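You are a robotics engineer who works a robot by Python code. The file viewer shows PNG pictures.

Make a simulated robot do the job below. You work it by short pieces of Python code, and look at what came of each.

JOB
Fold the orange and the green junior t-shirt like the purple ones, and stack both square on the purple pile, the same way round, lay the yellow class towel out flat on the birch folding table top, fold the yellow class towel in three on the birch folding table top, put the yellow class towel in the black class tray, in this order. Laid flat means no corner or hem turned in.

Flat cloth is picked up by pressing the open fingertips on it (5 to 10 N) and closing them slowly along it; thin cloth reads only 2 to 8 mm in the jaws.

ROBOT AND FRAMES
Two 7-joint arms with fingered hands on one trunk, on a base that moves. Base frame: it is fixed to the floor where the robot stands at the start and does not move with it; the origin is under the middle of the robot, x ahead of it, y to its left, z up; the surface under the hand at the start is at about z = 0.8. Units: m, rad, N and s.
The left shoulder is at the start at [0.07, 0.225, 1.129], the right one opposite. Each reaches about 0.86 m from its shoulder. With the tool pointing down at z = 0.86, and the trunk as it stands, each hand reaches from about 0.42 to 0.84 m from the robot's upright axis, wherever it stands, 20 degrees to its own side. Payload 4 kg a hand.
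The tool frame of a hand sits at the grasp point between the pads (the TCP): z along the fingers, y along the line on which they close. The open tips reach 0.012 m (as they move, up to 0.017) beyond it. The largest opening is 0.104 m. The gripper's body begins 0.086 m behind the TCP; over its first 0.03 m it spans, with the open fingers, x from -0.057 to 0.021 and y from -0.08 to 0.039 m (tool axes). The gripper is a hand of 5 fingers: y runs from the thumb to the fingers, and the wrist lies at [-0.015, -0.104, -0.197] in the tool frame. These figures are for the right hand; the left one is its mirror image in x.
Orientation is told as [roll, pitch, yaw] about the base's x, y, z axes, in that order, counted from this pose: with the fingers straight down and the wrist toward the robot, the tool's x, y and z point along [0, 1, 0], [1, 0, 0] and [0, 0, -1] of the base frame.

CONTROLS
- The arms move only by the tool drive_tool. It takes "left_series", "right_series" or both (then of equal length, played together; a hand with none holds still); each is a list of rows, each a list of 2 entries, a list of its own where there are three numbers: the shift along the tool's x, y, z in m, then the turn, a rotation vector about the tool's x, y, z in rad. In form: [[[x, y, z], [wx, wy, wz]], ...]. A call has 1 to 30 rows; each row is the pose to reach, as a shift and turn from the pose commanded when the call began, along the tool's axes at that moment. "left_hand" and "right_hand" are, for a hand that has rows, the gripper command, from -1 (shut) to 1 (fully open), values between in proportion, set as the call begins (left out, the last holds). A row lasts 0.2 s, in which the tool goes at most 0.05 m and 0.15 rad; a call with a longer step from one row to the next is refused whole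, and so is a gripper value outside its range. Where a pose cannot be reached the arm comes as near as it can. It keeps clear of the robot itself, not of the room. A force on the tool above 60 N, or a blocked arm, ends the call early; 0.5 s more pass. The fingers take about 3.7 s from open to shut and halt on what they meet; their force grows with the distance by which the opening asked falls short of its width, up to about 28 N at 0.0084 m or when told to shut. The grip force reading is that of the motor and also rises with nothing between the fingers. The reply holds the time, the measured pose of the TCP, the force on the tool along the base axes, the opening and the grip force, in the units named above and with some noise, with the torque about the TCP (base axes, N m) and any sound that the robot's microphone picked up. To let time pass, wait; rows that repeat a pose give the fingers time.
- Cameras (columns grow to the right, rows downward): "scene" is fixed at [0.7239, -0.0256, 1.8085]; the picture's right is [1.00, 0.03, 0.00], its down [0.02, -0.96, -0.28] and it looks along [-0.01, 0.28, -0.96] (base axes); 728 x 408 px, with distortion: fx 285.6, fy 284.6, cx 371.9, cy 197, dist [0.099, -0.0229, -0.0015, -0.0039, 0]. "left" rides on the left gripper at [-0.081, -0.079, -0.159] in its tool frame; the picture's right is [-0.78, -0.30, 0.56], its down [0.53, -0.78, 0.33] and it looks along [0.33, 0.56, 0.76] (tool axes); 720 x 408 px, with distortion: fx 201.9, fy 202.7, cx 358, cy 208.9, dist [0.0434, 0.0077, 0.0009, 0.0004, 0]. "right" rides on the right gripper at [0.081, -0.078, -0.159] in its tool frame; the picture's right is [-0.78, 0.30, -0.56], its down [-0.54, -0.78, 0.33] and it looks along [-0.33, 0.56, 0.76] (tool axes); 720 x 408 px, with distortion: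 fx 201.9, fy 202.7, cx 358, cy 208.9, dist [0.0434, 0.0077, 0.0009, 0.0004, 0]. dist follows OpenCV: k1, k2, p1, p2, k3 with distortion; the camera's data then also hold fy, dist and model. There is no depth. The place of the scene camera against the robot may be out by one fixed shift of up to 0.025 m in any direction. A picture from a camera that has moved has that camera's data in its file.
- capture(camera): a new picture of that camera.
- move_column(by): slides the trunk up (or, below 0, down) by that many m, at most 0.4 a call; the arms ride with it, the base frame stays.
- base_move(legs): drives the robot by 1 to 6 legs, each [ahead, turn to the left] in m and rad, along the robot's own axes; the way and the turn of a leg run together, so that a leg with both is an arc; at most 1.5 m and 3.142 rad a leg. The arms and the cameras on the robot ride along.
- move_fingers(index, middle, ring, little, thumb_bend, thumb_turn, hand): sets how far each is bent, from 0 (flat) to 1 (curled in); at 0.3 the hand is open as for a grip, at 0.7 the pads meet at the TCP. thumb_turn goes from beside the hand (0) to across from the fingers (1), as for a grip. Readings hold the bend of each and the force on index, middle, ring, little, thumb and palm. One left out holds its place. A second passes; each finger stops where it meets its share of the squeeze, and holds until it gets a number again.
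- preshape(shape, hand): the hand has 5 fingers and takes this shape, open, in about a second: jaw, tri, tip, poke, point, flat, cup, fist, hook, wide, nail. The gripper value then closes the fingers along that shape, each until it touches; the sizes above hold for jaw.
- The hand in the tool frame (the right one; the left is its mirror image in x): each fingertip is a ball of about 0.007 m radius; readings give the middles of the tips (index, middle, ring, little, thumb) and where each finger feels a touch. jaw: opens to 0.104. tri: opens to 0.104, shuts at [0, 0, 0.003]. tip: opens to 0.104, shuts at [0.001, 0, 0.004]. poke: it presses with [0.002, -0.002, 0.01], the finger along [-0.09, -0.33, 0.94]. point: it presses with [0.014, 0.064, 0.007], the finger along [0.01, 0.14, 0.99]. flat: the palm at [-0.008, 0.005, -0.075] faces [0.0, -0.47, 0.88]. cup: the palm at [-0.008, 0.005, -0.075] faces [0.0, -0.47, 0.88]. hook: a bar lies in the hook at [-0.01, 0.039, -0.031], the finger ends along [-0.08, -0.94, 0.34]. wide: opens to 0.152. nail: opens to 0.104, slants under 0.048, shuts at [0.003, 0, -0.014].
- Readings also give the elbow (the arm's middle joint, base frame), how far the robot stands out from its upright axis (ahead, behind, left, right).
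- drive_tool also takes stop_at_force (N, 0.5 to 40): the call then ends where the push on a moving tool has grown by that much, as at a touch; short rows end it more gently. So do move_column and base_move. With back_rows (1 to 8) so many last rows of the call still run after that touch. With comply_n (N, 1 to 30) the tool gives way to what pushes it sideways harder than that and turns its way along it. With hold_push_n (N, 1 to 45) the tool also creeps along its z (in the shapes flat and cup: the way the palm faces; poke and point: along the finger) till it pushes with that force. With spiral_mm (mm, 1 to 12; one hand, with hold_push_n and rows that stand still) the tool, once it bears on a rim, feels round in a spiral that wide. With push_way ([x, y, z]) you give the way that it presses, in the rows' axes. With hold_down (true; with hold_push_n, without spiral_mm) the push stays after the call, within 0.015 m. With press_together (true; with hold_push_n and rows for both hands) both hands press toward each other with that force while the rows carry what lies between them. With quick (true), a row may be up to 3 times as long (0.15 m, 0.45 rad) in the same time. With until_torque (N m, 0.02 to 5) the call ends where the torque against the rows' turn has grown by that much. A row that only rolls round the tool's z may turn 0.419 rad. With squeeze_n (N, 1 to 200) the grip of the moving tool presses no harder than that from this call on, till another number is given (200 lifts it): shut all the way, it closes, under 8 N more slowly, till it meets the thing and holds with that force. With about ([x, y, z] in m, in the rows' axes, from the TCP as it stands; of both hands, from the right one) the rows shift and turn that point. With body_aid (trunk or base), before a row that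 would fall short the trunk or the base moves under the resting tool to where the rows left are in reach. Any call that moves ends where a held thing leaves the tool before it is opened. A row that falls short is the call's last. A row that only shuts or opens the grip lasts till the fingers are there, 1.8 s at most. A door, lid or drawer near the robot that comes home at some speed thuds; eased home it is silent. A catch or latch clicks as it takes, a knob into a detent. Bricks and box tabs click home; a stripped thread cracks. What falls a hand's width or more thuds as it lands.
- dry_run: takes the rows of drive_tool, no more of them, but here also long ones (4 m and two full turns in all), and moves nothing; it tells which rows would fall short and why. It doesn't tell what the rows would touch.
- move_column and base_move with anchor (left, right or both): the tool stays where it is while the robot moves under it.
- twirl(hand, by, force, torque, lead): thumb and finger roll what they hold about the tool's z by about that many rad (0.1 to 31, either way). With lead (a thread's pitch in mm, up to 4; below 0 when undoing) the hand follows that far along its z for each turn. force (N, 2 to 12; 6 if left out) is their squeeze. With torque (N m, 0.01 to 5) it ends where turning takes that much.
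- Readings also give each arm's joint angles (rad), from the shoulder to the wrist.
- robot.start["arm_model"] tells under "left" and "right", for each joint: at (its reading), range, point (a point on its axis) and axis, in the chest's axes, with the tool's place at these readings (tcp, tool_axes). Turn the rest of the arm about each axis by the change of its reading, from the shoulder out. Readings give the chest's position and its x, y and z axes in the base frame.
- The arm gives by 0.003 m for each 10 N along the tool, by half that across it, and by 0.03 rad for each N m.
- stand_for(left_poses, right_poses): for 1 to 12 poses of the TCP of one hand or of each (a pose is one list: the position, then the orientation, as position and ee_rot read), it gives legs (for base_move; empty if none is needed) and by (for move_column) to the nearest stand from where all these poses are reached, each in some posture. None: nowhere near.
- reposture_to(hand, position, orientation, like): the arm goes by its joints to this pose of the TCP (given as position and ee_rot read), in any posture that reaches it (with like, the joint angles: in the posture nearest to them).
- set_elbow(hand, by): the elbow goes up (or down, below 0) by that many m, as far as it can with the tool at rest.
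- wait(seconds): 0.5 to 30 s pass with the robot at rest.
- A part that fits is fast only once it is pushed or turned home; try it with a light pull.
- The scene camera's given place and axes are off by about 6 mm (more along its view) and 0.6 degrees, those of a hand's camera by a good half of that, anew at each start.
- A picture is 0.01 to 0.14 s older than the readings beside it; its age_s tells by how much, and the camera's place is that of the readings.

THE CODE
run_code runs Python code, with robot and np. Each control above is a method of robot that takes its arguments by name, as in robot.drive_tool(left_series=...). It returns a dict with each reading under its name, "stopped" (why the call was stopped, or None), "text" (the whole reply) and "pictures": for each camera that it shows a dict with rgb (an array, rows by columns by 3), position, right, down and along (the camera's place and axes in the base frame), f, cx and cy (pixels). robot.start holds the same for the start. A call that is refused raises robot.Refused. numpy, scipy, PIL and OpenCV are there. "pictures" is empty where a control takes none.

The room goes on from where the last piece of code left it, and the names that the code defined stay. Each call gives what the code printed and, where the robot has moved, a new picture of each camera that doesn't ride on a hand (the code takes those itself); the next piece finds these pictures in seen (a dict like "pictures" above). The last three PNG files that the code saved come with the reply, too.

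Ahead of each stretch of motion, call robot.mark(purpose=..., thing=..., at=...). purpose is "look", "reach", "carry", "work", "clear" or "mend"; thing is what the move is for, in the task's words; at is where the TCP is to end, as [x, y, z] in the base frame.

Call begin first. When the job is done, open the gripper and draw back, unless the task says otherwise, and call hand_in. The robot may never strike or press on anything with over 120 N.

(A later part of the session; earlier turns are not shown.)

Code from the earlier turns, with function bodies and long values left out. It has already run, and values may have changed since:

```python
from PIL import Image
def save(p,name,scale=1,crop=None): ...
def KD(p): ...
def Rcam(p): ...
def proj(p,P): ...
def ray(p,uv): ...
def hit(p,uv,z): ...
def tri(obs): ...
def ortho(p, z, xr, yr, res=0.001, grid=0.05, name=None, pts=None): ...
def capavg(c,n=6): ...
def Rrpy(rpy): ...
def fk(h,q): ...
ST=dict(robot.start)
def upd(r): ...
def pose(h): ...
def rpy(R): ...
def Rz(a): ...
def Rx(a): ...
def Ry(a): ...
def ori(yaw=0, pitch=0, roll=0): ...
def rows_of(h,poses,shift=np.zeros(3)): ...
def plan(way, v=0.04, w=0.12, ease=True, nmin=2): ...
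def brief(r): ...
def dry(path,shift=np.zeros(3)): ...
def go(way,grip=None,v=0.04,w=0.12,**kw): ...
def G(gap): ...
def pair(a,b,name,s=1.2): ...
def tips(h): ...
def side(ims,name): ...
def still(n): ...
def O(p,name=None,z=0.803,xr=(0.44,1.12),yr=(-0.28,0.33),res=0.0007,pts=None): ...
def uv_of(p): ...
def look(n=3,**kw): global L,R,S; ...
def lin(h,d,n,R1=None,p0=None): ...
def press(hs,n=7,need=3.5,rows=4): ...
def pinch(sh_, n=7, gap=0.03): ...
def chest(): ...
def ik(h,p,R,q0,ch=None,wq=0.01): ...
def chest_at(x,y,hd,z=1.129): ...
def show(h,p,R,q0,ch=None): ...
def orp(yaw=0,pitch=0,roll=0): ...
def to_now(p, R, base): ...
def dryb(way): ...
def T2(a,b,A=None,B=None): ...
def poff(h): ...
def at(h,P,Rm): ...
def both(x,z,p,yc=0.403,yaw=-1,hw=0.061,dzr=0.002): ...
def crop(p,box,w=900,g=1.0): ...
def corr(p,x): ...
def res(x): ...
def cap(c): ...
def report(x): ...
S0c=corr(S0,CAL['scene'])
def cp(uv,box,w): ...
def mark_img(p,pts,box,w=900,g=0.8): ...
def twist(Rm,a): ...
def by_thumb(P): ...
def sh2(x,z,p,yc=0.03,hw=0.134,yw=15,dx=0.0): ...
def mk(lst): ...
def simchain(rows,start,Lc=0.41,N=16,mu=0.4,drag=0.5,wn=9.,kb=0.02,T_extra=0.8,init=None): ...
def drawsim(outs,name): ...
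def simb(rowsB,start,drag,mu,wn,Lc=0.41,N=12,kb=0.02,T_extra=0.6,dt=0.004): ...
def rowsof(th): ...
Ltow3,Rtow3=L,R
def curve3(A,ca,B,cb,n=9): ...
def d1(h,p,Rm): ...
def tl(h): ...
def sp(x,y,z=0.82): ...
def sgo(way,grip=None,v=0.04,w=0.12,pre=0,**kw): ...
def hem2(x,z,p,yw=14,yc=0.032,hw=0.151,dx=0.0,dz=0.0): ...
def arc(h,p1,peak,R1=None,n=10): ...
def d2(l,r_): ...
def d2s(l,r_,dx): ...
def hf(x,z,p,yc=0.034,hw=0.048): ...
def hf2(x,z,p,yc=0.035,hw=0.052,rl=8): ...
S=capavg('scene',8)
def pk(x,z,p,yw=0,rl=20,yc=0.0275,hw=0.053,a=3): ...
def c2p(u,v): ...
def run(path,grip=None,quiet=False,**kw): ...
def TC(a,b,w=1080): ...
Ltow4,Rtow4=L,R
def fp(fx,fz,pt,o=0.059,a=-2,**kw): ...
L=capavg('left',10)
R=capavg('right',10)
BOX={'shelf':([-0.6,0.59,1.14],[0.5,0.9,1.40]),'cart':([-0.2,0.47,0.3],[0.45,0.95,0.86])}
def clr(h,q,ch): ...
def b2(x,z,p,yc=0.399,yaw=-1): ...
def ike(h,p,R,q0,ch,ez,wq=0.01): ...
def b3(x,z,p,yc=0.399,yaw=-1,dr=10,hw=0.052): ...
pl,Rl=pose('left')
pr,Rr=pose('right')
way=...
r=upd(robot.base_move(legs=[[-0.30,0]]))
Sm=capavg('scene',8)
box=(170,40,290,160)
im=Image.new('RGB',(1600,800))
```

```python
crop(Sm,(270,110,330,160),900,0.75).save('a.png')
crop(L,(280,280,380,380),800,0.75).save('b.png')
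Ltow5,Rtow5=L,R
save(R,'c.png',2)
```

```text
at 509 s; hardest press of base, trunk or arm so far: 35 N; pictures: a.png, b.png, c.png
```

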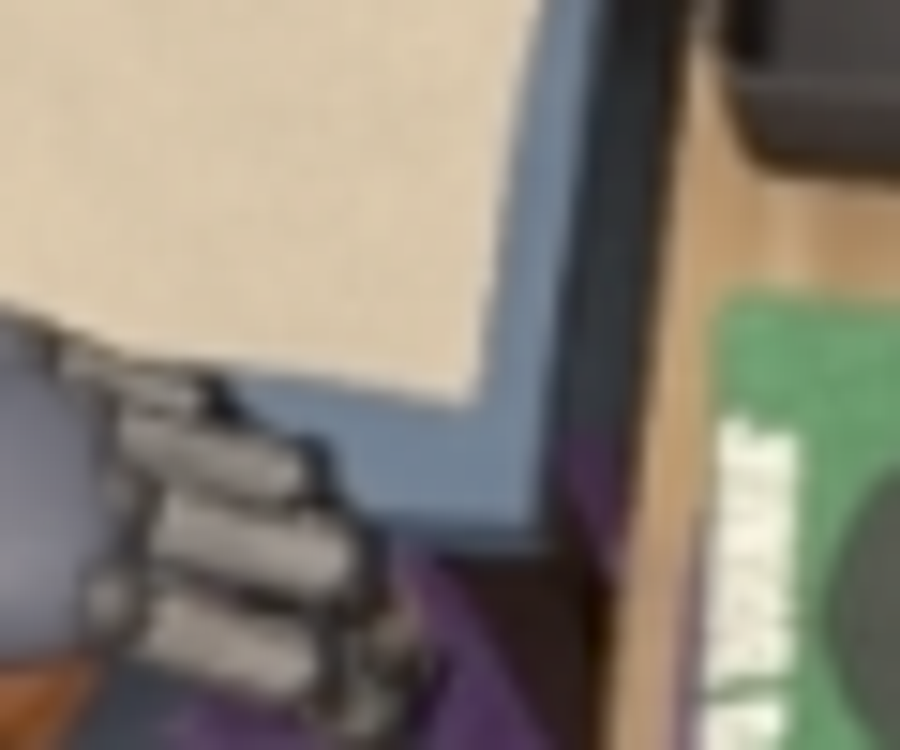

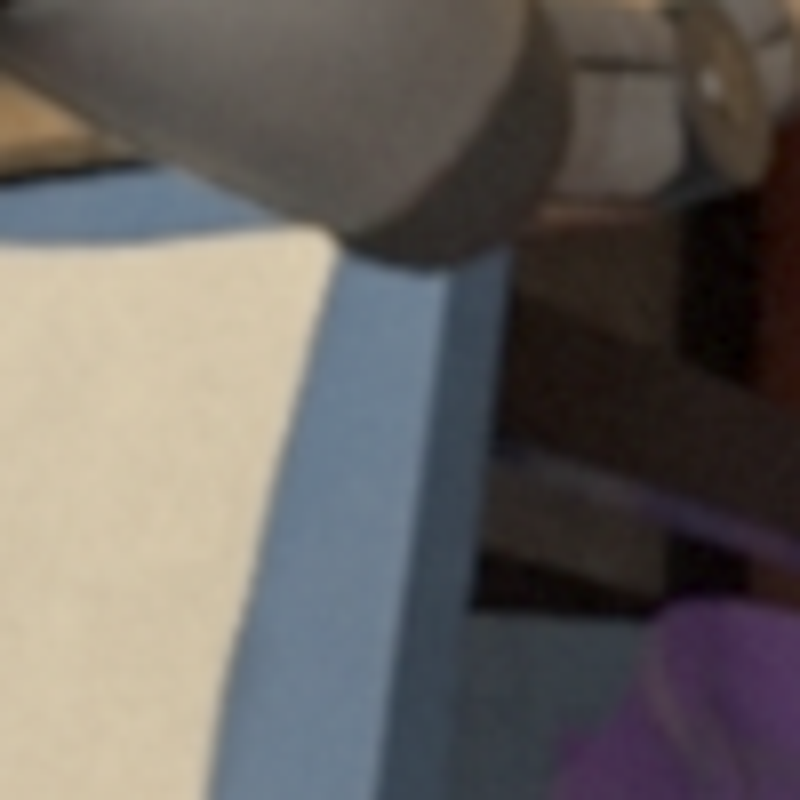

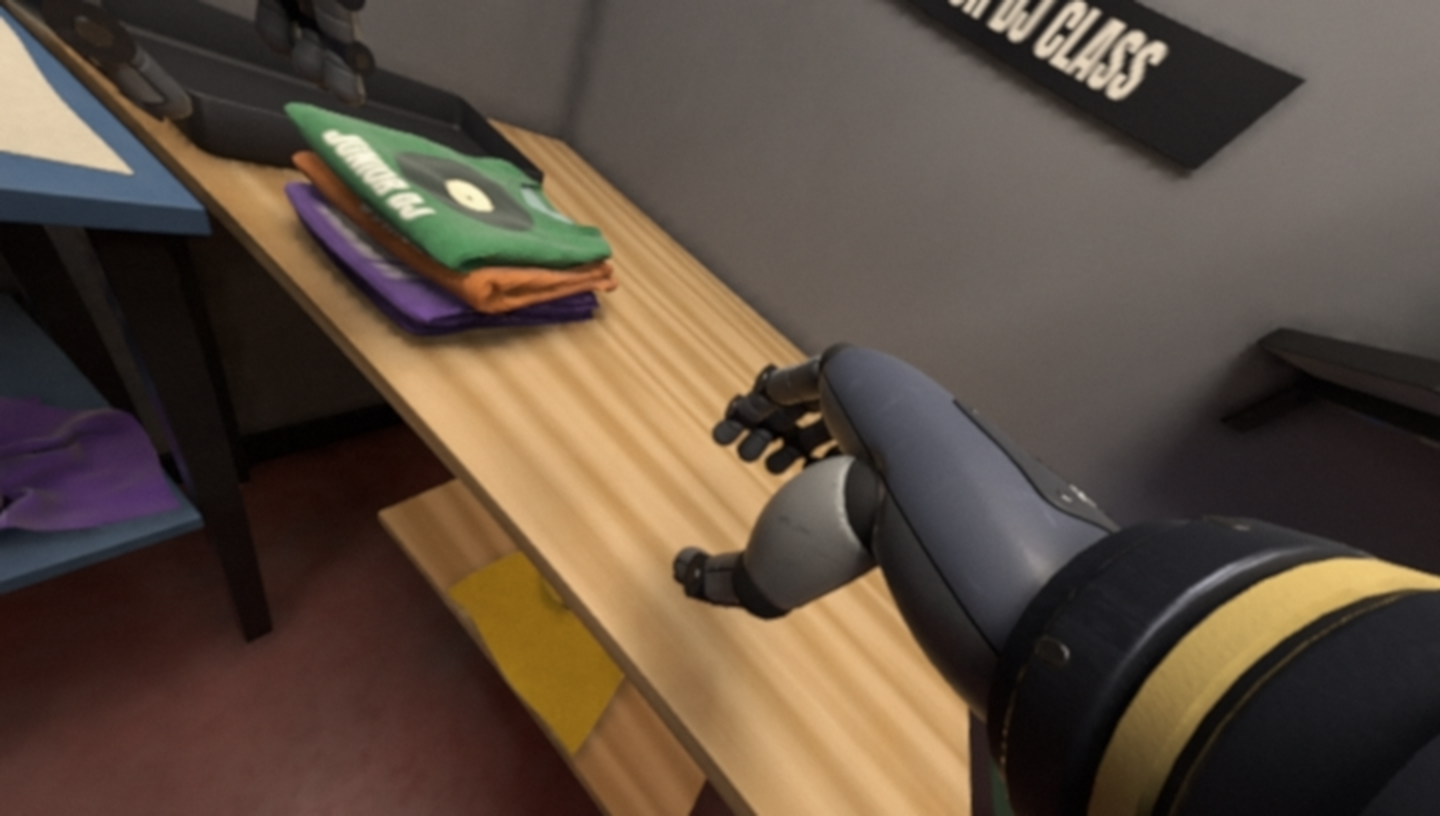

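```python
X,e=tri([(Sm,cp((472,408),(270,110,330,160),900)),(L,cp((342,228),(280,280,380,380),800)),(R,np.array([133,173])/2)]);print(np.round(X,4),e)
zc=X[2]-0.002
S_full=seen['scene']
h0=hit(Sm,np.array([c2p(315,590),c2p(340,385),c2p(225,552),c2p(378,290),c2p(408,100)]),zc+0.013);print(np.round(h0,3))
print(np.round(hit(Sm,np.array([c2p(215,595),c2p(415,605),c2p(255,440)]),zc),3))
# towel corners from this stereo pair
T2((992,612),(450,594));T2((1343,609),(574,755));T2((872,620),(378,514))
```

```text
[0.4429 0.4946 0.8255] [array([0.3, 0.1]), array([0.3, 0.8]), array([-0.4, -1. ])]
[[0.142 0.513 0.836]
 [0.136 0.641 0.836]
 [0.091 0.534 0.836]
 [0.148 0.704 0.836]
 [0.148 0.833 0.836]]
[[0.082 0.515 0.823]
 [0.188 0.513 0.823]
 [0.087 0.612 0.823]]
[0.5482 0.2517 0.369 ] [array([0., 0.]), array([0., 0.])]
[ 0.5314 -0.0299  0.3912] [array([-0.1, -0.1]), array([-0.1,  0.1])]
[0.5459 0.4161 0.3792] [array([0.1, 0.4]), array([ 0.4, -0.2])]
at 509 s; hardest press of base, trunk or arm so far: 35 N; pictures: none, as the robot has not moved
```

```python
BOX['cart']=([-1.0,0.46,0.3],[0.47,0.95,0.85]);BOX['shelf']=([-1.0,0.59,1.13],[0.5,0.9,1.40])
ch=chest();q=np.array(ST['left_joint angles']);print(q)
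W=[((0.30,0.45,0.95),ori(30,12,0)),((0.10,0.53,0.91),ori(48,8,0)),((0.066,0.548,0.885),ori(52,8,0)),((0.066,0.548,0.842),ori(52,8,0)),((0.122,0.538,0.842),ori(52,8,0))]
for p_,R_ in W:
    q=show('left',p_,R_,q,ch);print(clr('left',q,ch))
print(dry(plan({'left':W})))
shut=np.array([[-0.006,0.007,0.004],[0.011,0.007,0.004],[0.027,0.008,0],[0.042,0.01,-0.012],[0,-0.008,0.003]])
print(np.round(W[3][0]+shut@W[3][1].T,3))
```

```text
[ 0.946  0.387 -0.702  1.592  0.485 -1.262  0.592]
l [0.3  0.45 0.95] [ 0.72  0.75 -0.55  1.93  0.48 -1.44  0.74] err 0.000 0.0 [-0.1   0.46  0.98]
{'shelf': 0.179, 'cart': 0.1}
l [0.1  0.53 0.91] [-0.06  0.81  0.26  2.25  0.47 -1.54  0.66] err 0.000 0.0 [-0.27  0.42  0.93]
{'shelf': 0.15, 'cart': 0.06}
l [0.066 0.548 0.885] [-0.22  0.75  0.39  2.25  0.43 -1.46  0.64] err 0.000 0.0 [-0.3   0.39  0.93]
{'shelf': 0.15, 'cart': 0.035}
l [0.066 0.548 0.842] [-0.27  0.69  0.34  2.19  0.35 -1.34  0.63] err 0.000 0.0 [-0.31  0.37  0.91]
{'shelf': 0.173, 'cart': 0.0}
l [0.122 0.538 0.842] [-0.05  0.65  0.14  2.11  0.24 -1.41  0.66] err 0.000 0.0 [-0.25  0.38  0.9 ]
{'shelf': 0.181, 'cart': 0.0}
every row is in reach
left fingertips at the last pose, as now bent (base frame): [[0.147, 0.56, 0.843], [0.133, 0.571, 0.843], [0.121, 0.581, 0.847], [0.108, 0.59, 0.859], [0.101, 0.511, 0.834]]
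[[0.075 0.55  0.839]
 [0.062 0.561 0.839]
 [0.05  0.571 0.843]
 [0.038 0.58  0.855]
 [0.061 0.542 0.838]]
at 509 s; hardest press of base, trunk or arm so far: 35 N; pictures: scene
```

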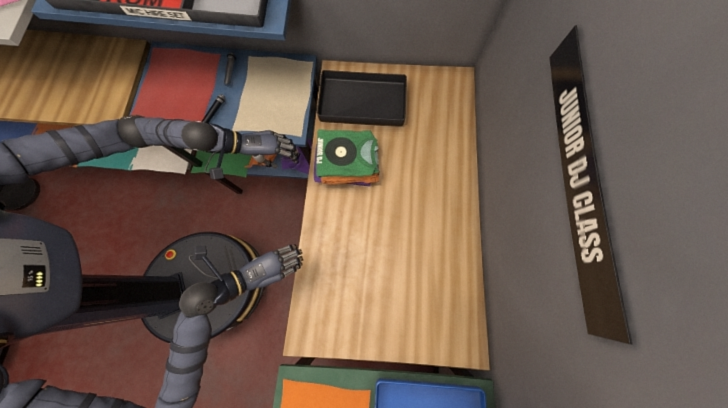

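```python
robot.mark(purpose='mend',thing='microphone',at=[0.066,0.548,0.885])
sgo({'left':W[:3]},grip={'left':G(0.008)},v=0.03,w=0.1)
print(clr('left',np.array(ST['left_joint angles']),chest()),np.round(tips('left'),3))
L=capavg('left',4);save(L,'b.png',2);O(L,'a.png',z=0.835,xr=(0.0,0.3),yr=(0.45,0.87),res=0.0005)
```

```text
t=513.7 stop=None
 l p=[0.0662, 0.5472, 0.8846] rpy=[0.0, -8.2, 52.0] F=[0.6, 2.1, 0.2] gap=0.0065 gf=0.1 ff=[0.0, 0.0, 0.0, 0.1, 0.1, 0.0] el=[-0.336, 0.454, 1.0341]
 r p=[0.4707, 0.0499, 0.9504] rpy=[9.9, -20.4, 24.0] F=[-0.5, 1.8, 1.4] gap=0.0517 gf=0.0 ff=[0.0, 0.0, 0.1, 0.0, 0.0, 0.0] el=[0.261, -0.343, 0.989]
{'shelf': 0.152, 'cart': 0.034} [[0.078 0.553 0.882]
 [0.064 0.563 0.882]
 [0.053 0.573 0.887]
 [0.04  0.584 0.898]
 [0.059 0.538 0.88 ]]
at 514 s; hardest press of base, trunk or arm so far: 35 N; pictures: scene, b.png, a.png
```

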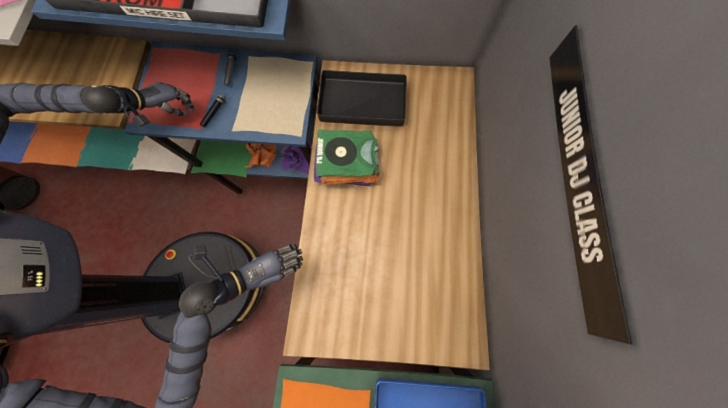

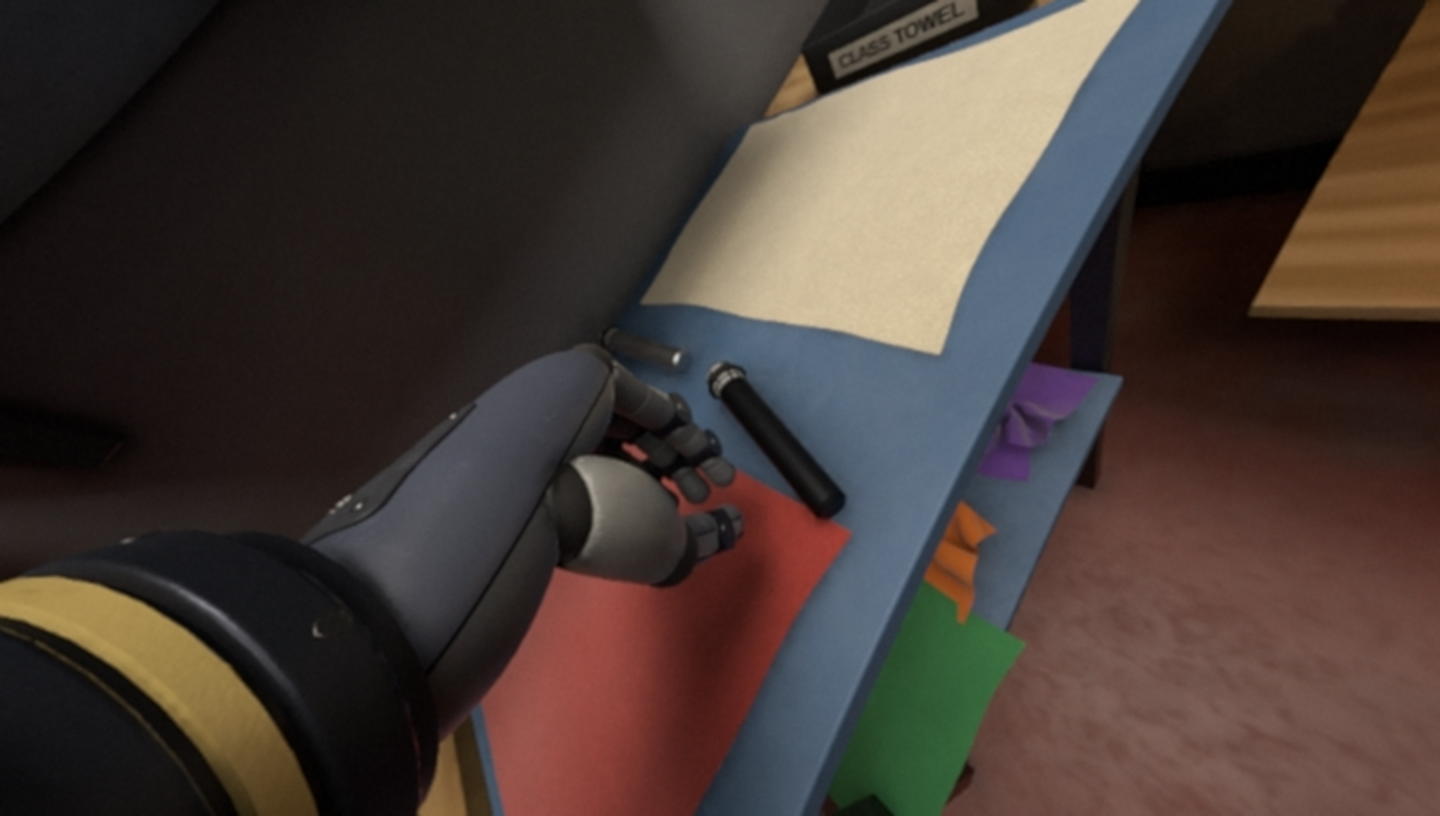

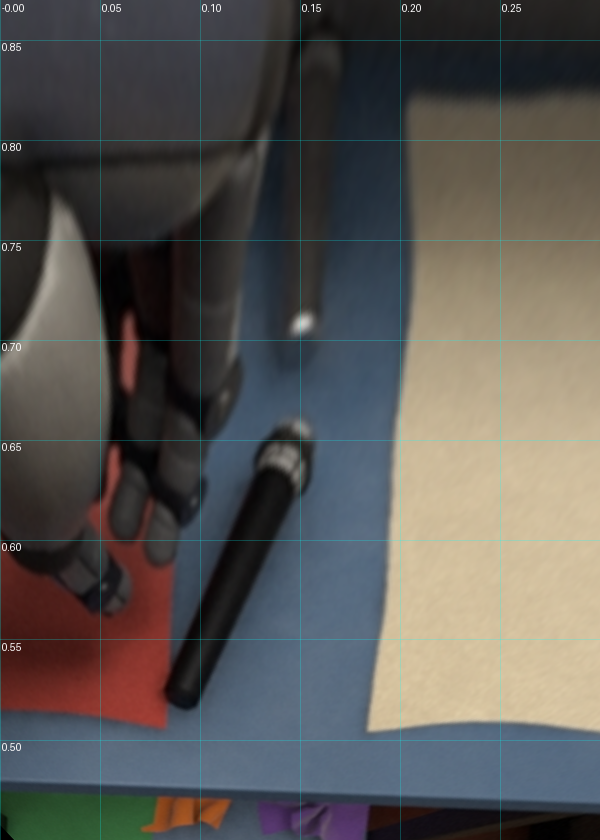

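```python
robot.mark(purpose='mend',thing='microphone',at=[0.113,0.53,0.84])
R_=ori(52,2,0)
sgo({'left':[((0.058,0.535,0.855),R_),((0.058,0.535,0.840),R_)]},v=0.015,w=0.05,quiet=True)
sgo({'left':[((0.085,0.533,0.840),R_),((0.112,0.531,0.840),R_)]},v=0.007,w=0.05)
print(np.round(tips('left'),3))
L=capavg('left',4);save(L,'b.png',2);O(L,'a.png',z=0.835,xr=(0.0,0.3),yr=(0.45,0.87),res=0.0005)
```

```text
t=517.6 stop=None
 l p=[0.1121, 0.5313, 0.8407] rpy=[-0.2, -2.1, 52.0] F=[-0.5, 0.9, 1.0] gap=0.0065 gf=0.0 ff=[0.0, 0.1, 0.0, 0.1, 0.0, 0.1] el=[-0.278, 0.469, 1.008]
 r p=[0.4706, 0.0499, 0.9504] rpy=[9.9, -20.4, 24.0] F=[-0.4, 1.7, 1.1] gap=0.0517 gf=0.0 ff=[0.0, 0.0, 0.0, 0.0, 0.0, 0.1] el=[0.261, -0.343, 0.989]
[[0.124 0.536 0.837]
 [0.11  0.547 0.837]
 [0.099 0.557 0.841]
 [0.087 0.569 0.852]
 [0.105 0.522 0.837]]
at 518 s; hardest press of base, trunk or arm so far: 35 N; pictures: scene, b.png, a.png
```

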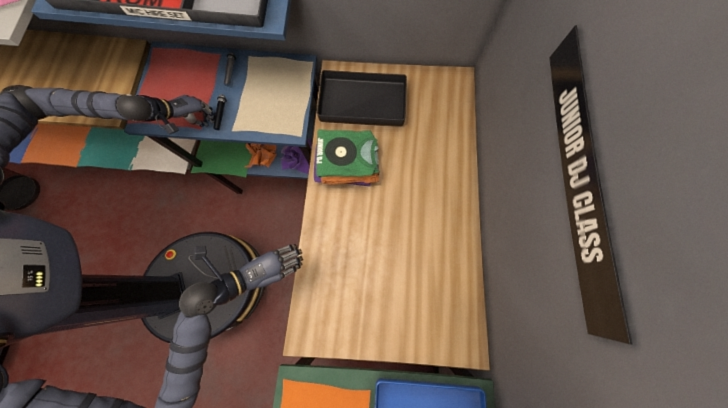

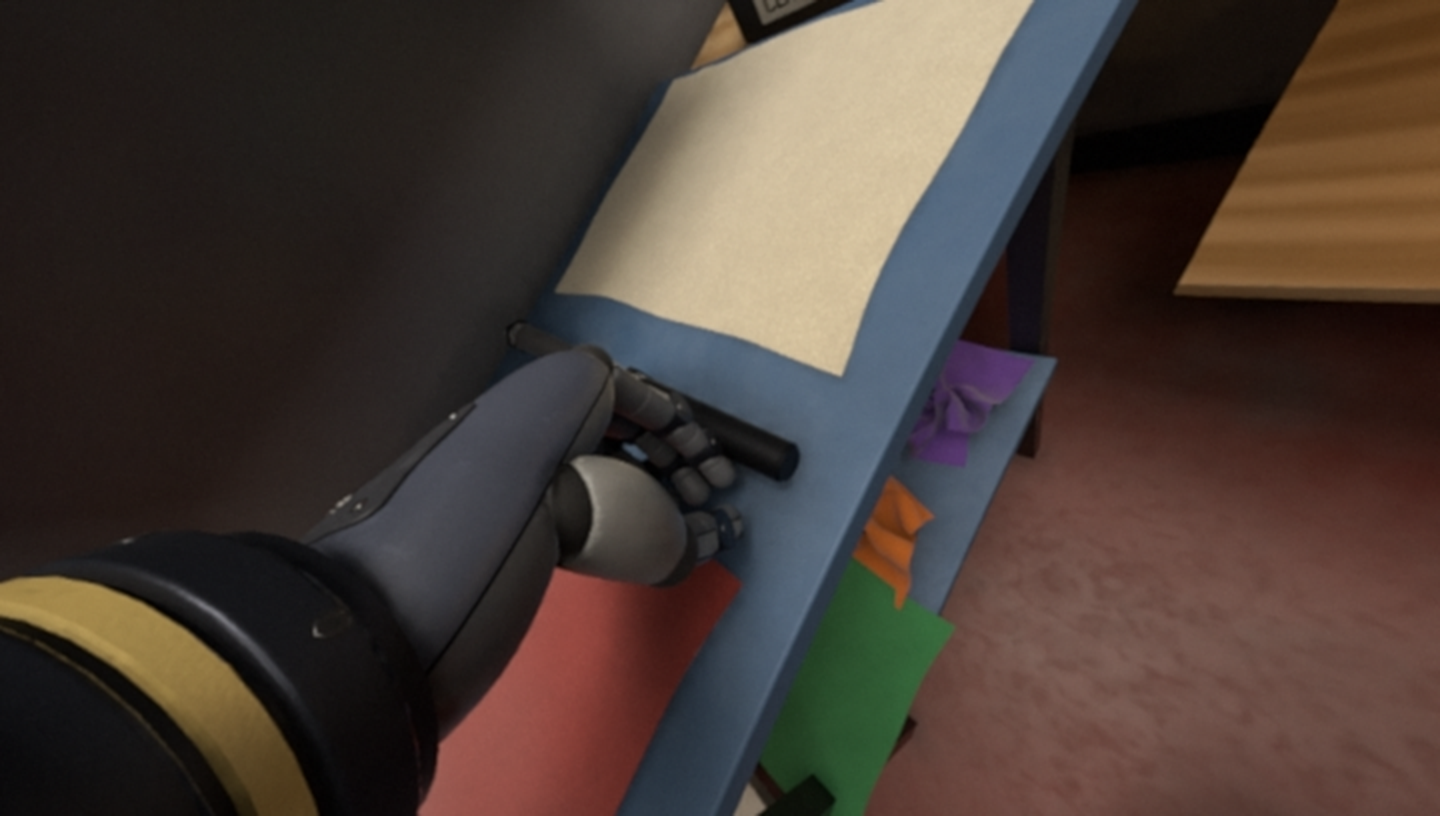

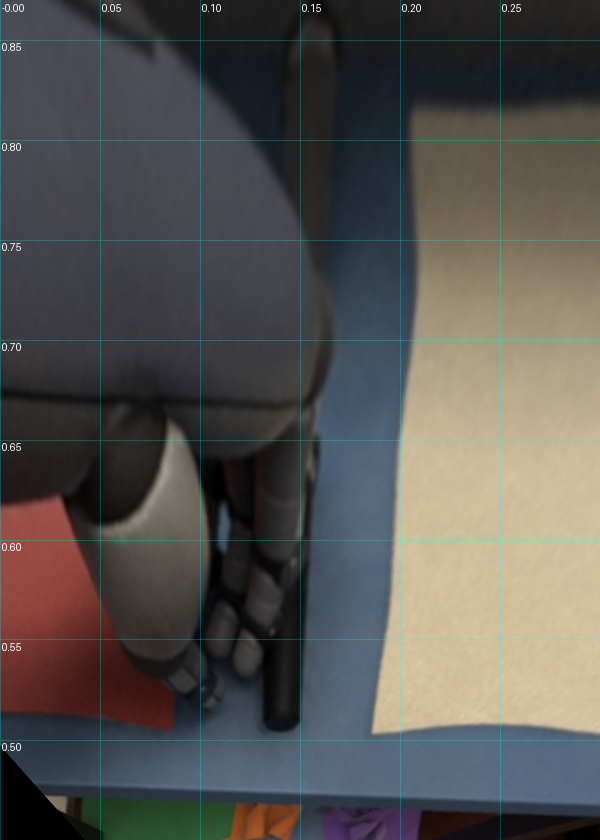

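```python
def TM(obs):
    X,e=tri([(p,np.array(uv)/2) for p,uv in obs]);print(np.round(X,4),[x.tolist() for x in e]);return X
TL=TM([(Ltow5,(992,612)),(Rtow5,(450,594)),(Rtow3,(80,587)),(Rtow4,(255,733))])
TR=TM([(Ltow5,(1343,609)),(Rtow5,(574,755)),(Ltow3,(1262,745)),(Ltow4,(1000,808))])
SL=TM([(Ltow5,(872,618)),(Rtow5,(378,512)),(Rtow4,(40,680))])
zs=0.385
for n,p in [('a.png',Rtow4),('b.png',Ltow4),('c.png',Rtow3)]:
    q=dict(p);q['rgb']=(255*(p['rgb']/255.)**0.6).astype(np.uint8)
    O(q,n,z=zs,xr=(0.45,1.1),yr=(-0.25,0.47),res=0.0008)
```

```text
[0.5405 0.2486 0.3945] [[1.2, 0.3], [-0.8, -1.1], [0.8, 1.2], [-0.1, -0.4]]
[ 0.5274 -0.0258  0.4068] [[1.6, -0.1], [-0.5, -0.9], [0.6, 1.7], [1.1, -0.7]]
[0.5443 0.4132 0.3901] [[0.0, 0.9], [0.6, -0.2], [1.3, -0.7]]
at 518 s; hardest press of base, trunk or arm so far: 35 N; pictures: a.png, b.png, c.png
```

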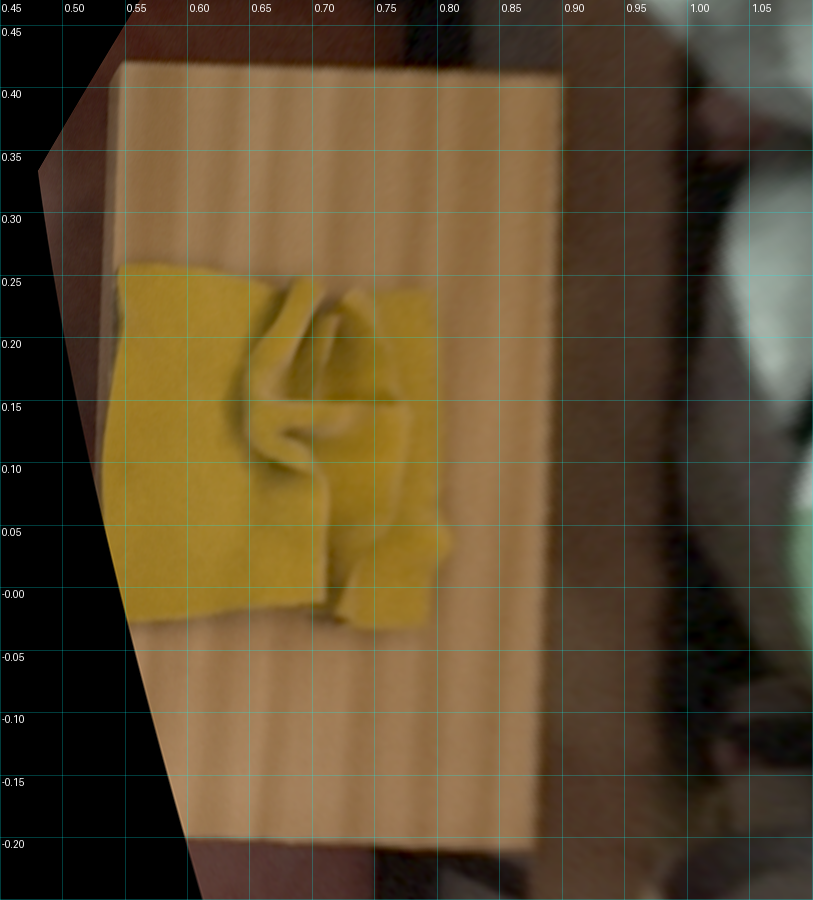

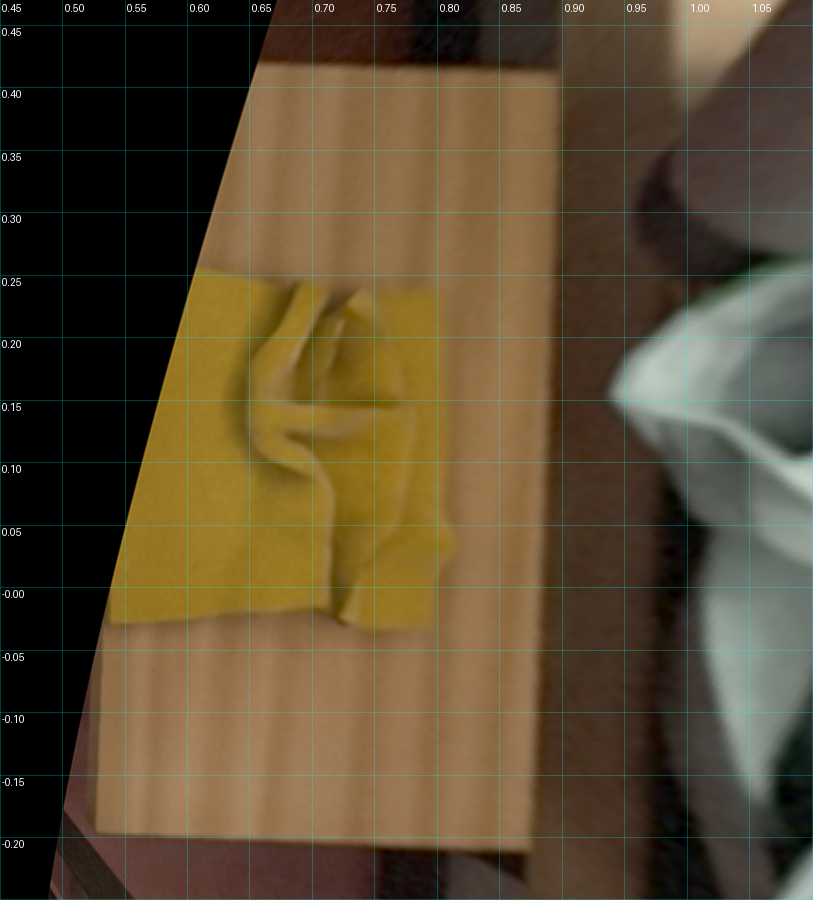

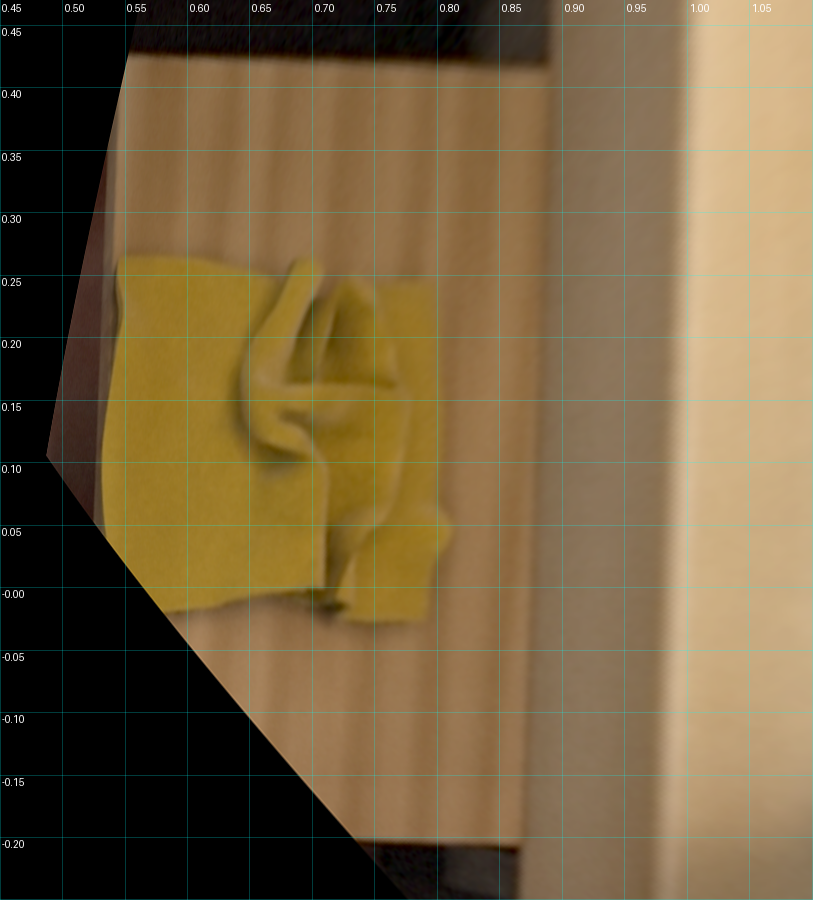

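```python
B=(-0.145,-0.043,3.0)
def tw(x,z,p,yw=10,yc=0.112,hw=0.118,a=-2,rl=0,dz=0):
    n=np.array([-np.sin(np.radians(a)),np.cos(np.radians(a)),0]);c=np.array([x,yc,z])
    return (c+n*hw,ori(a-yw,p,-rl)),(c-n*hw+[0,0,dz],ori(a+yw,p,rl))
# posture check for the grasp with the trunk low
for cz in [0.80,0.72]:
    ch=chest_at(*B,cz);qL=np.array([0.9,0.4,-0.9,1.6,0.3,-1.2,0.8]);qR=qL.copy()
    for w in [tw(0.40,0.55,35,0),tw(0.54,0.42,35,0),tw(0.52,0.37,60,0),tw(0.41,0.6,50,0)]:
        qL=show('left',*w[0],qL,ch);qR=show('right',*w[1],qR,ch)
l,r_=tw(0.395,0.95,35,0)
l=to_now(*l,B);r_=to_now(*r_,B);print(np.round(l[0],3),np.round(r_[0],3))
pl,Rl=pose('left');pr,Rr=pose('right')
way={'left':[(pl+[-0.012,0,0.02],Rl),(pl+[0.02,-0.03,0.08],ori(45,10,0)),l],'right':[(pr,Rr),(pr+[-0.02,0.02,0],Rr),r_]}
print(dry(plan(way,0.035,0.1))[:300])
```

```text
l [0.404 0.23  0.55 ] [ 0.32  0.99 -0.62  2.17 -0.03 -0.86  1.1 ] err 0.000 0.0 [-0.02  0.46  0.62]
r [ 0.396 -0.006  0.55 ] [ 0.68  0.21 -1.18  1.96 -0.49 -1.61  1.18] err 0.000 0.0 [ 0.15 -0.3   0.55]
l [0.544 0.23  0.42 ] [ 0.52  0.58 -0.73  1.38 -0.22 -0.43  1.05] err 0.000 0.0 [0.06 0.36 0.56]
r [ 0.536 -0.006  0.42 ] [ 0.74  0.11 -1.18  1.22 -0.54 -1.06  1.49] err 0.000 0.0 [ 0.17 -0.27  0.56]
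l [0.524 0.23  0.37 ] [ 0.25  0.1  -0.02  1.02 -0.19  0.43  0.29] err 0.000 0.0 [0.01 0.22 0.49]
r [ 0.516 -0.006  0.37 ] [ 0.7  -0.01 -1.52  0.79 -1.11 -1.22  2.21] err 0.000 0.0 [ 0.15 -0.23  0.55]
l [0.414 0.23  0.6  ] [ 0.02  0.4  -0.05  2.19  0.1  -0.65  0.33] err 0.000 0.0 [-0.07  0.32  0.5 ]
r [ 0.406 -0.006  0.6  ] [ 0.87  0.27 -1.4   1.97 -0.61 -1.67  1.36] err 0.000 0.0 [ 0.19 -0.32  0.59]
l [0.404 0.23  0.55 ] [ 0.53  1.06 -0.62  2.27  0.21 -1.01  1.03] err 0.000 0.0 [-0.    0.47  0.58]
r [ 0.396 -0.006  0.55 ] [ 0.83  0.17 -1.12  2.05 -0.35 -1.78  1.08] err 0.000 0.0 [ 0.19 -0.29  0.51]
l [0.544 0.23  0.42 ] [ 0.62  0.68 -0.77  1.57  0.01 -0.61  0.94] err 0.000 0.0 [0.07 0.39 0.51]
r [ 0.536 -0.006  0.42 ] [ 0.82  0.16 -1.14  1.42 -0.39 -1.2   1.32] err 0.000 0.0 [ 0.18 -0.28  0.5 ]
l [0.524 0.23  0.37 ] [ 0.6   0.71 -1.14  1.36 -1.36 -0.74  2.35] err 0.000 0.0 [0.06 0.39 0.51]
r [ 0.516 -0.006  0.37 ] [ 0.74  0.13 -1.44  1.18 -1.01 -1.25  1.92] err 0.000 0.0 [ 0.16 -0.28  0.48]
l [0.414 0.23  0.6  ] [ 0.98  1.24 -1.19  2.29 -0.21 -0.93  1.55] err 0.000 0.0 [0.   0.5  0.66]
r [ 0.406 -0.006  0.6  ] [ 0.95  0.22 -1.26  2.07 -0.51 -1.75  1.18] err 0.000 0.0 [ 0.21 -0.3   0.54]
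[0.265 0.408 0.95 ] [0.341 0.184 0.95 ]
every row is in reach
left fingertips at the last pose, as now bent (base frame): [[0.277, 0.406, 0.953], [0.272, 0.422, 0.953], [0.265, 0.437, 0.957], [0.255, 0.45, 0.968], [0.257, 0.405, 0.941]]
right fingertips at the last pose, as now bent (base frame): [[0.367, 0.199, 0.966], [0.372, 0.183, 0.9
at 518 s; hardest press of base, trunk or arm so far: 35 N; pictures: scene
```

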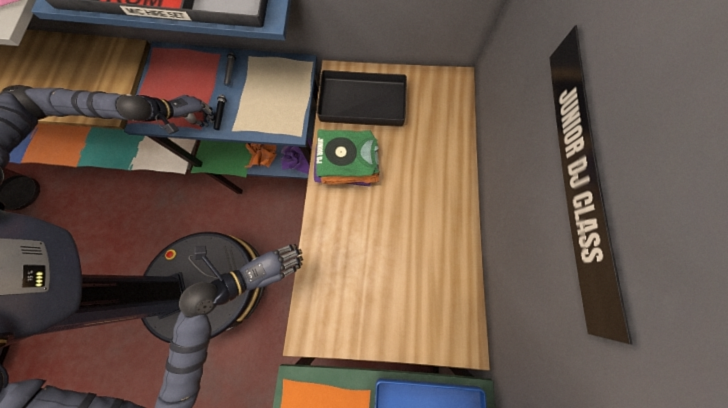

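```python
robot.mark(purpose='reach',thing='yellow class towel',at=[0.40,0.112,0.95])
sgo(way,grip={'left':G(0.07),'right':G(0.07)},v=0.035,w=0.1)
r=upd(robot.base_move(legs=[[0,float(np.radians(3)-ST['robot x, y, heading'][2])]]));brief(r);print(ST['robot x, y, heading'],ST['stands out'],ST['left_joint angles'],ST['right_joint angles'])
look(xr=(-0.4,0.6),yr=(-0.5,0.7),res=0.0013,z=0.82)
```

```text
t=520.7 stop=None
 l p=[0.2649, 0.4072, 0.95] rpy=[0.3, -35.1, 18.3] F=[-0.5, 0.3, 1.0] gap=0.0720 gf=0.0 ff=[0.1, 0.0, 0.0, 0.0, 0.1, 0.1] el=[-0.208, 0.453, 0.956]
 r p=[0.3405, 0.1843, 0.9505] rpy=[0.0, -34.9, 19.0] F=[0.8, -0.4, 0.8] gap=0.0697 gf=0.1 ff=[0.0, 0.1, 0.0, 0.0, 0.1, 0.0] el=[0.243, -0.168, 0.933]
t=522.5 stop=None
 l p=[0.3957, 0.2343, 0.9497] rpy=[0.2, -35.1, -2.2] F=[0.2, -1.1, 0.2] gap=0.0720 gf=0.0 ff=[0.0, 0.1, 0.0, 0.0, 0.1, 0.0] el=[-0.0321, 0.443, 0.956]
 r p=[0.3881, -0.0016, 0.9506] rpy=[-0.1, -34.9, -2.0] F=[0.0, 2.4, 2.7] gap=0.0697 gf=0.1 ff=[0.0, 0.0, 0.1, 0.0, 0.0, 0.1] el=[0.173, -0.295, 0.932]
[-0.145, -0.0393, 0.053] [0.61, 0.27, 0.56, 0.34] [0.258, 0.887, -0.394, 2.244, 0.14, -0.956, 0.841] [0.782, 0.201, -1.187, 2.026, -0.401, -1.733, 1.159]
at 523 s; hardest press of base, trunk or arm so far: 35 N; pictures: scene, a.png, b.png, c.png
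```

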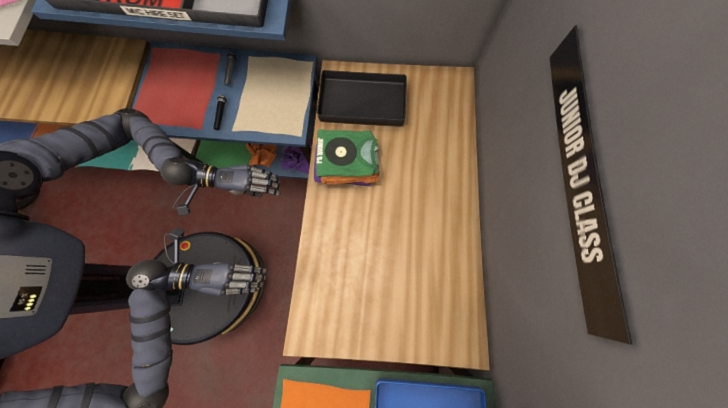

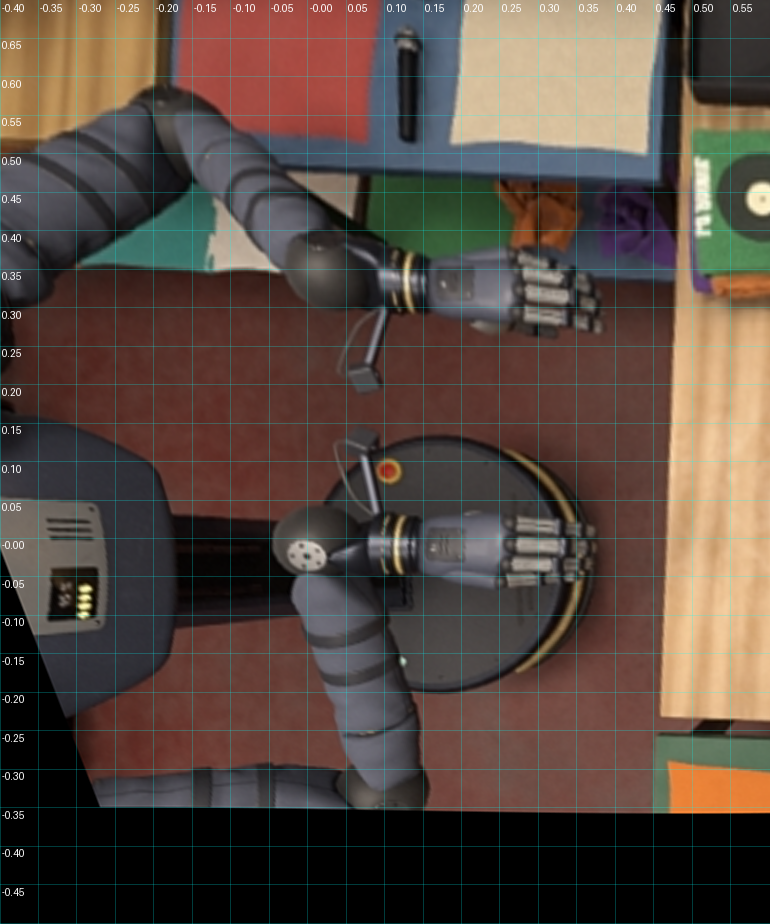

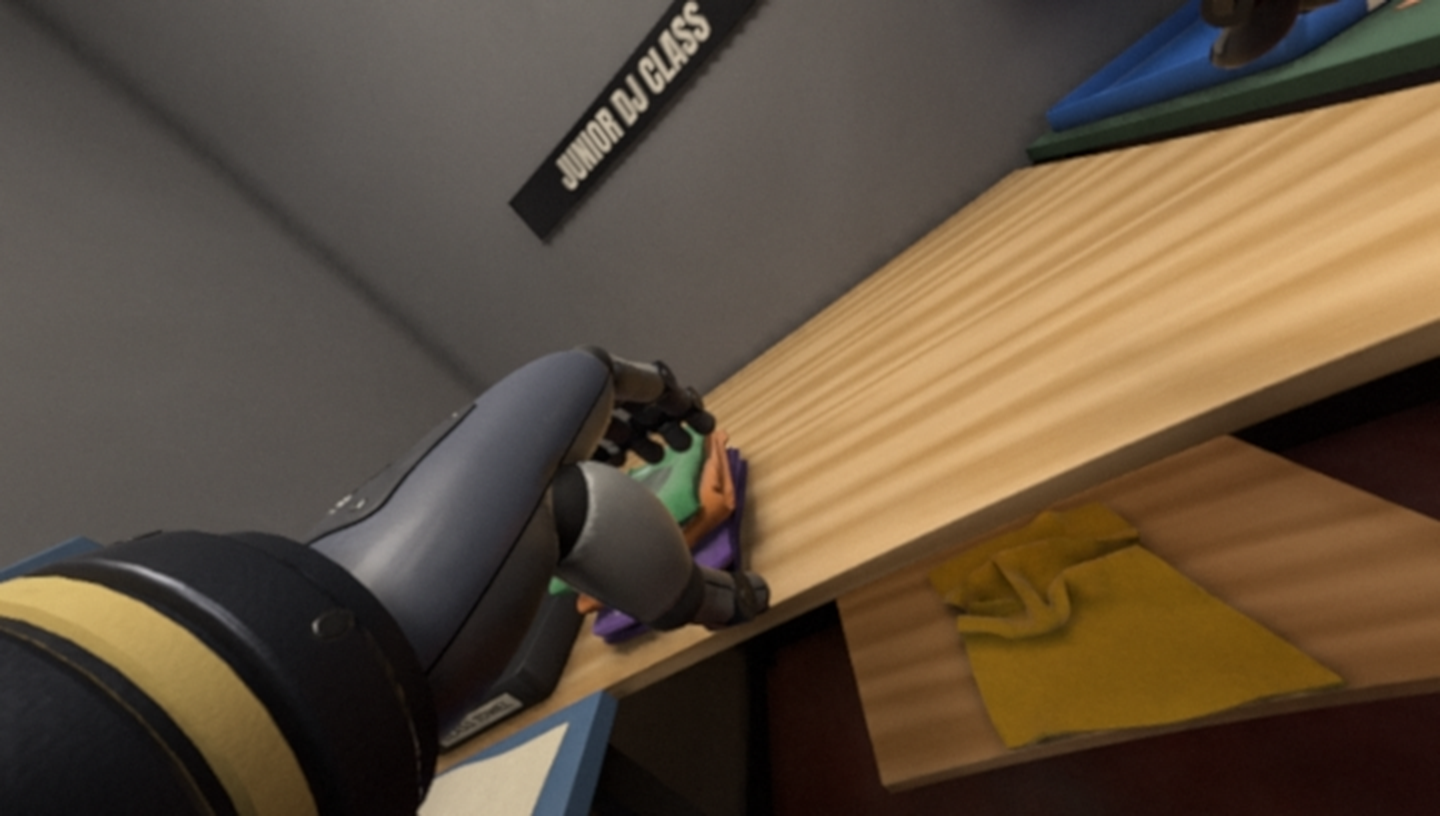

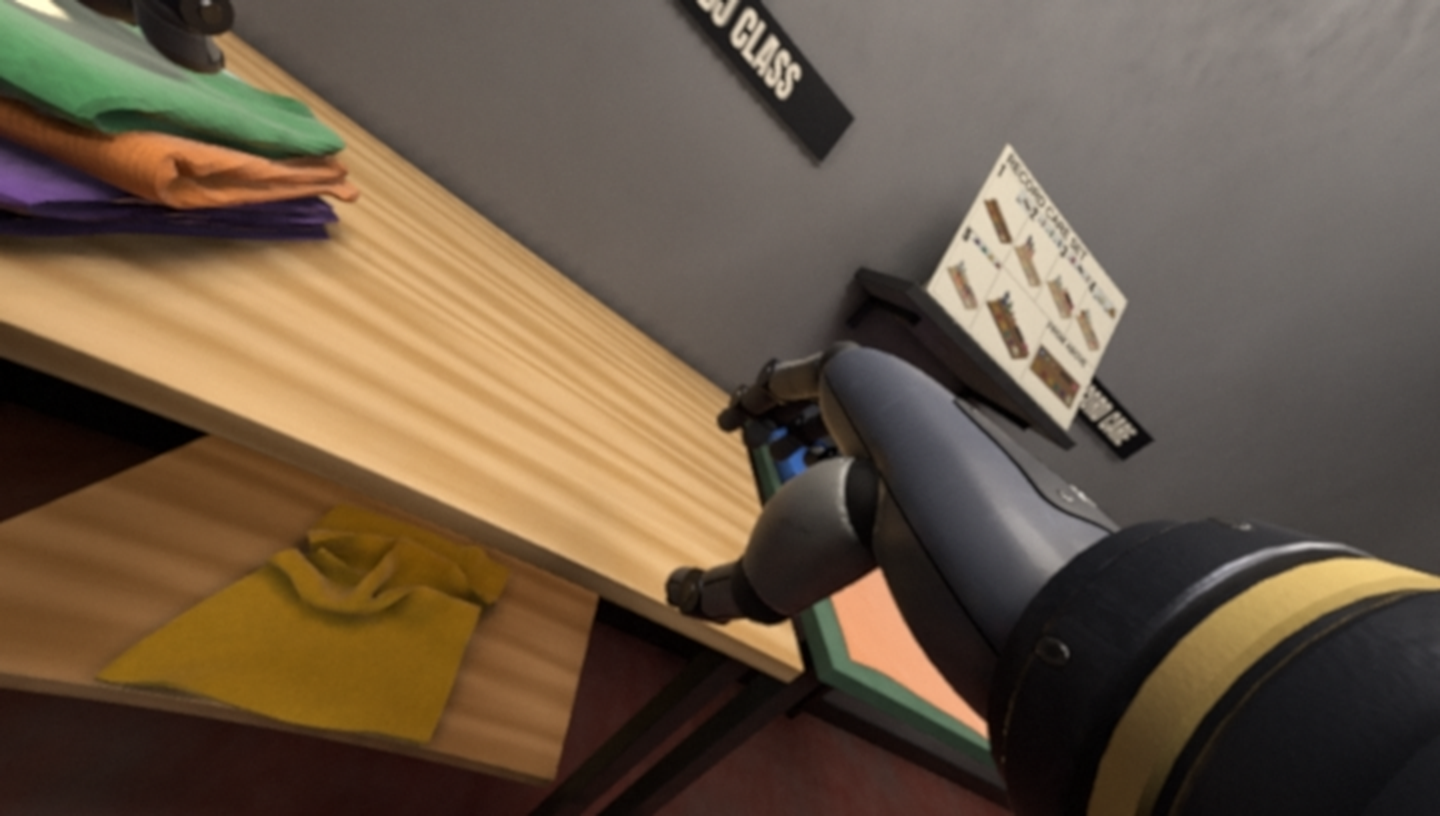

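```python
Ltow6,Rtow6=L,R
robot.mark(purpose='reach',thing='yellow class towel',at=[0.40,0.112,0.55])
r=upd(robot.set_elbow(hand='left',by=-0.10));brief(r);print(ST['stands out'],ST['left_joint angles'])
assert not r['stopped'] and ST['left_elbow'][1]<0.36
r=upd(robot.move_column(by=-0.40));brief(r);print(ST['chest position'])
look(xr=(-0.4,0.6),yr=(-0.5,0.7),res=0.0013,z=0.55)
```

```text
t=523.8 stop=None
 l p=[0.3954, 0.2343, 0.9495] rpy=[0.1, -35.0, -2.2] F=[-0.7, -0.6, 1.1] gap=0.0720 gf=0.0 ff=[0.0, 0.0, 0.0, 0.0, 0.1, 0.0] el=[-0.039, 0.319, 0.859]
 r p=[0.3881, -0.0018, 0.9505] rpy=[-0.1, -34.9, -2.0] F=[0.4, 2.3, 2.1] gap=0.0697 gf=0.0 ff=[0.0, 0.0, 0.0, 0.0, 0.1, 0.0] el=[0.173, -0.295, 0.932]
[0.61, 0.27, 0.42, 0.34] [0.127, 0.396, -0.028, 2.243, 0.253, -1.065, 0.223]
t=529.3 stop=None
 l p=[0.3955, 0.2346, 0.5503] rpy=[0.2, -35.1, -2.1] F=[-0.3, 0.5, 1.6] gap=0.0720 gf=0.1 ff=[0.0, 0.1, 0.1, 0.0, 0.1, 0.0] el=[-0.038, 0.318, 0.459]
 r p=[0.388, -0.0012, 0.5514] rpy=[-0.1, -34.9, -2.0] F=[-0.3, 0.5, 2.1] gap=0.0697 gf=0.0 ff=[0.0, 0.0, 0.0, 0.0, 0.0, 0.0] el=[0.173, -0.295, 0.532]
[-0.1475, -0.0396, 0.7587]
at 529 s; hardest press of base, trunk or arm so far: 35 N; pictures: scene, a.png, b.png, c.png
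```

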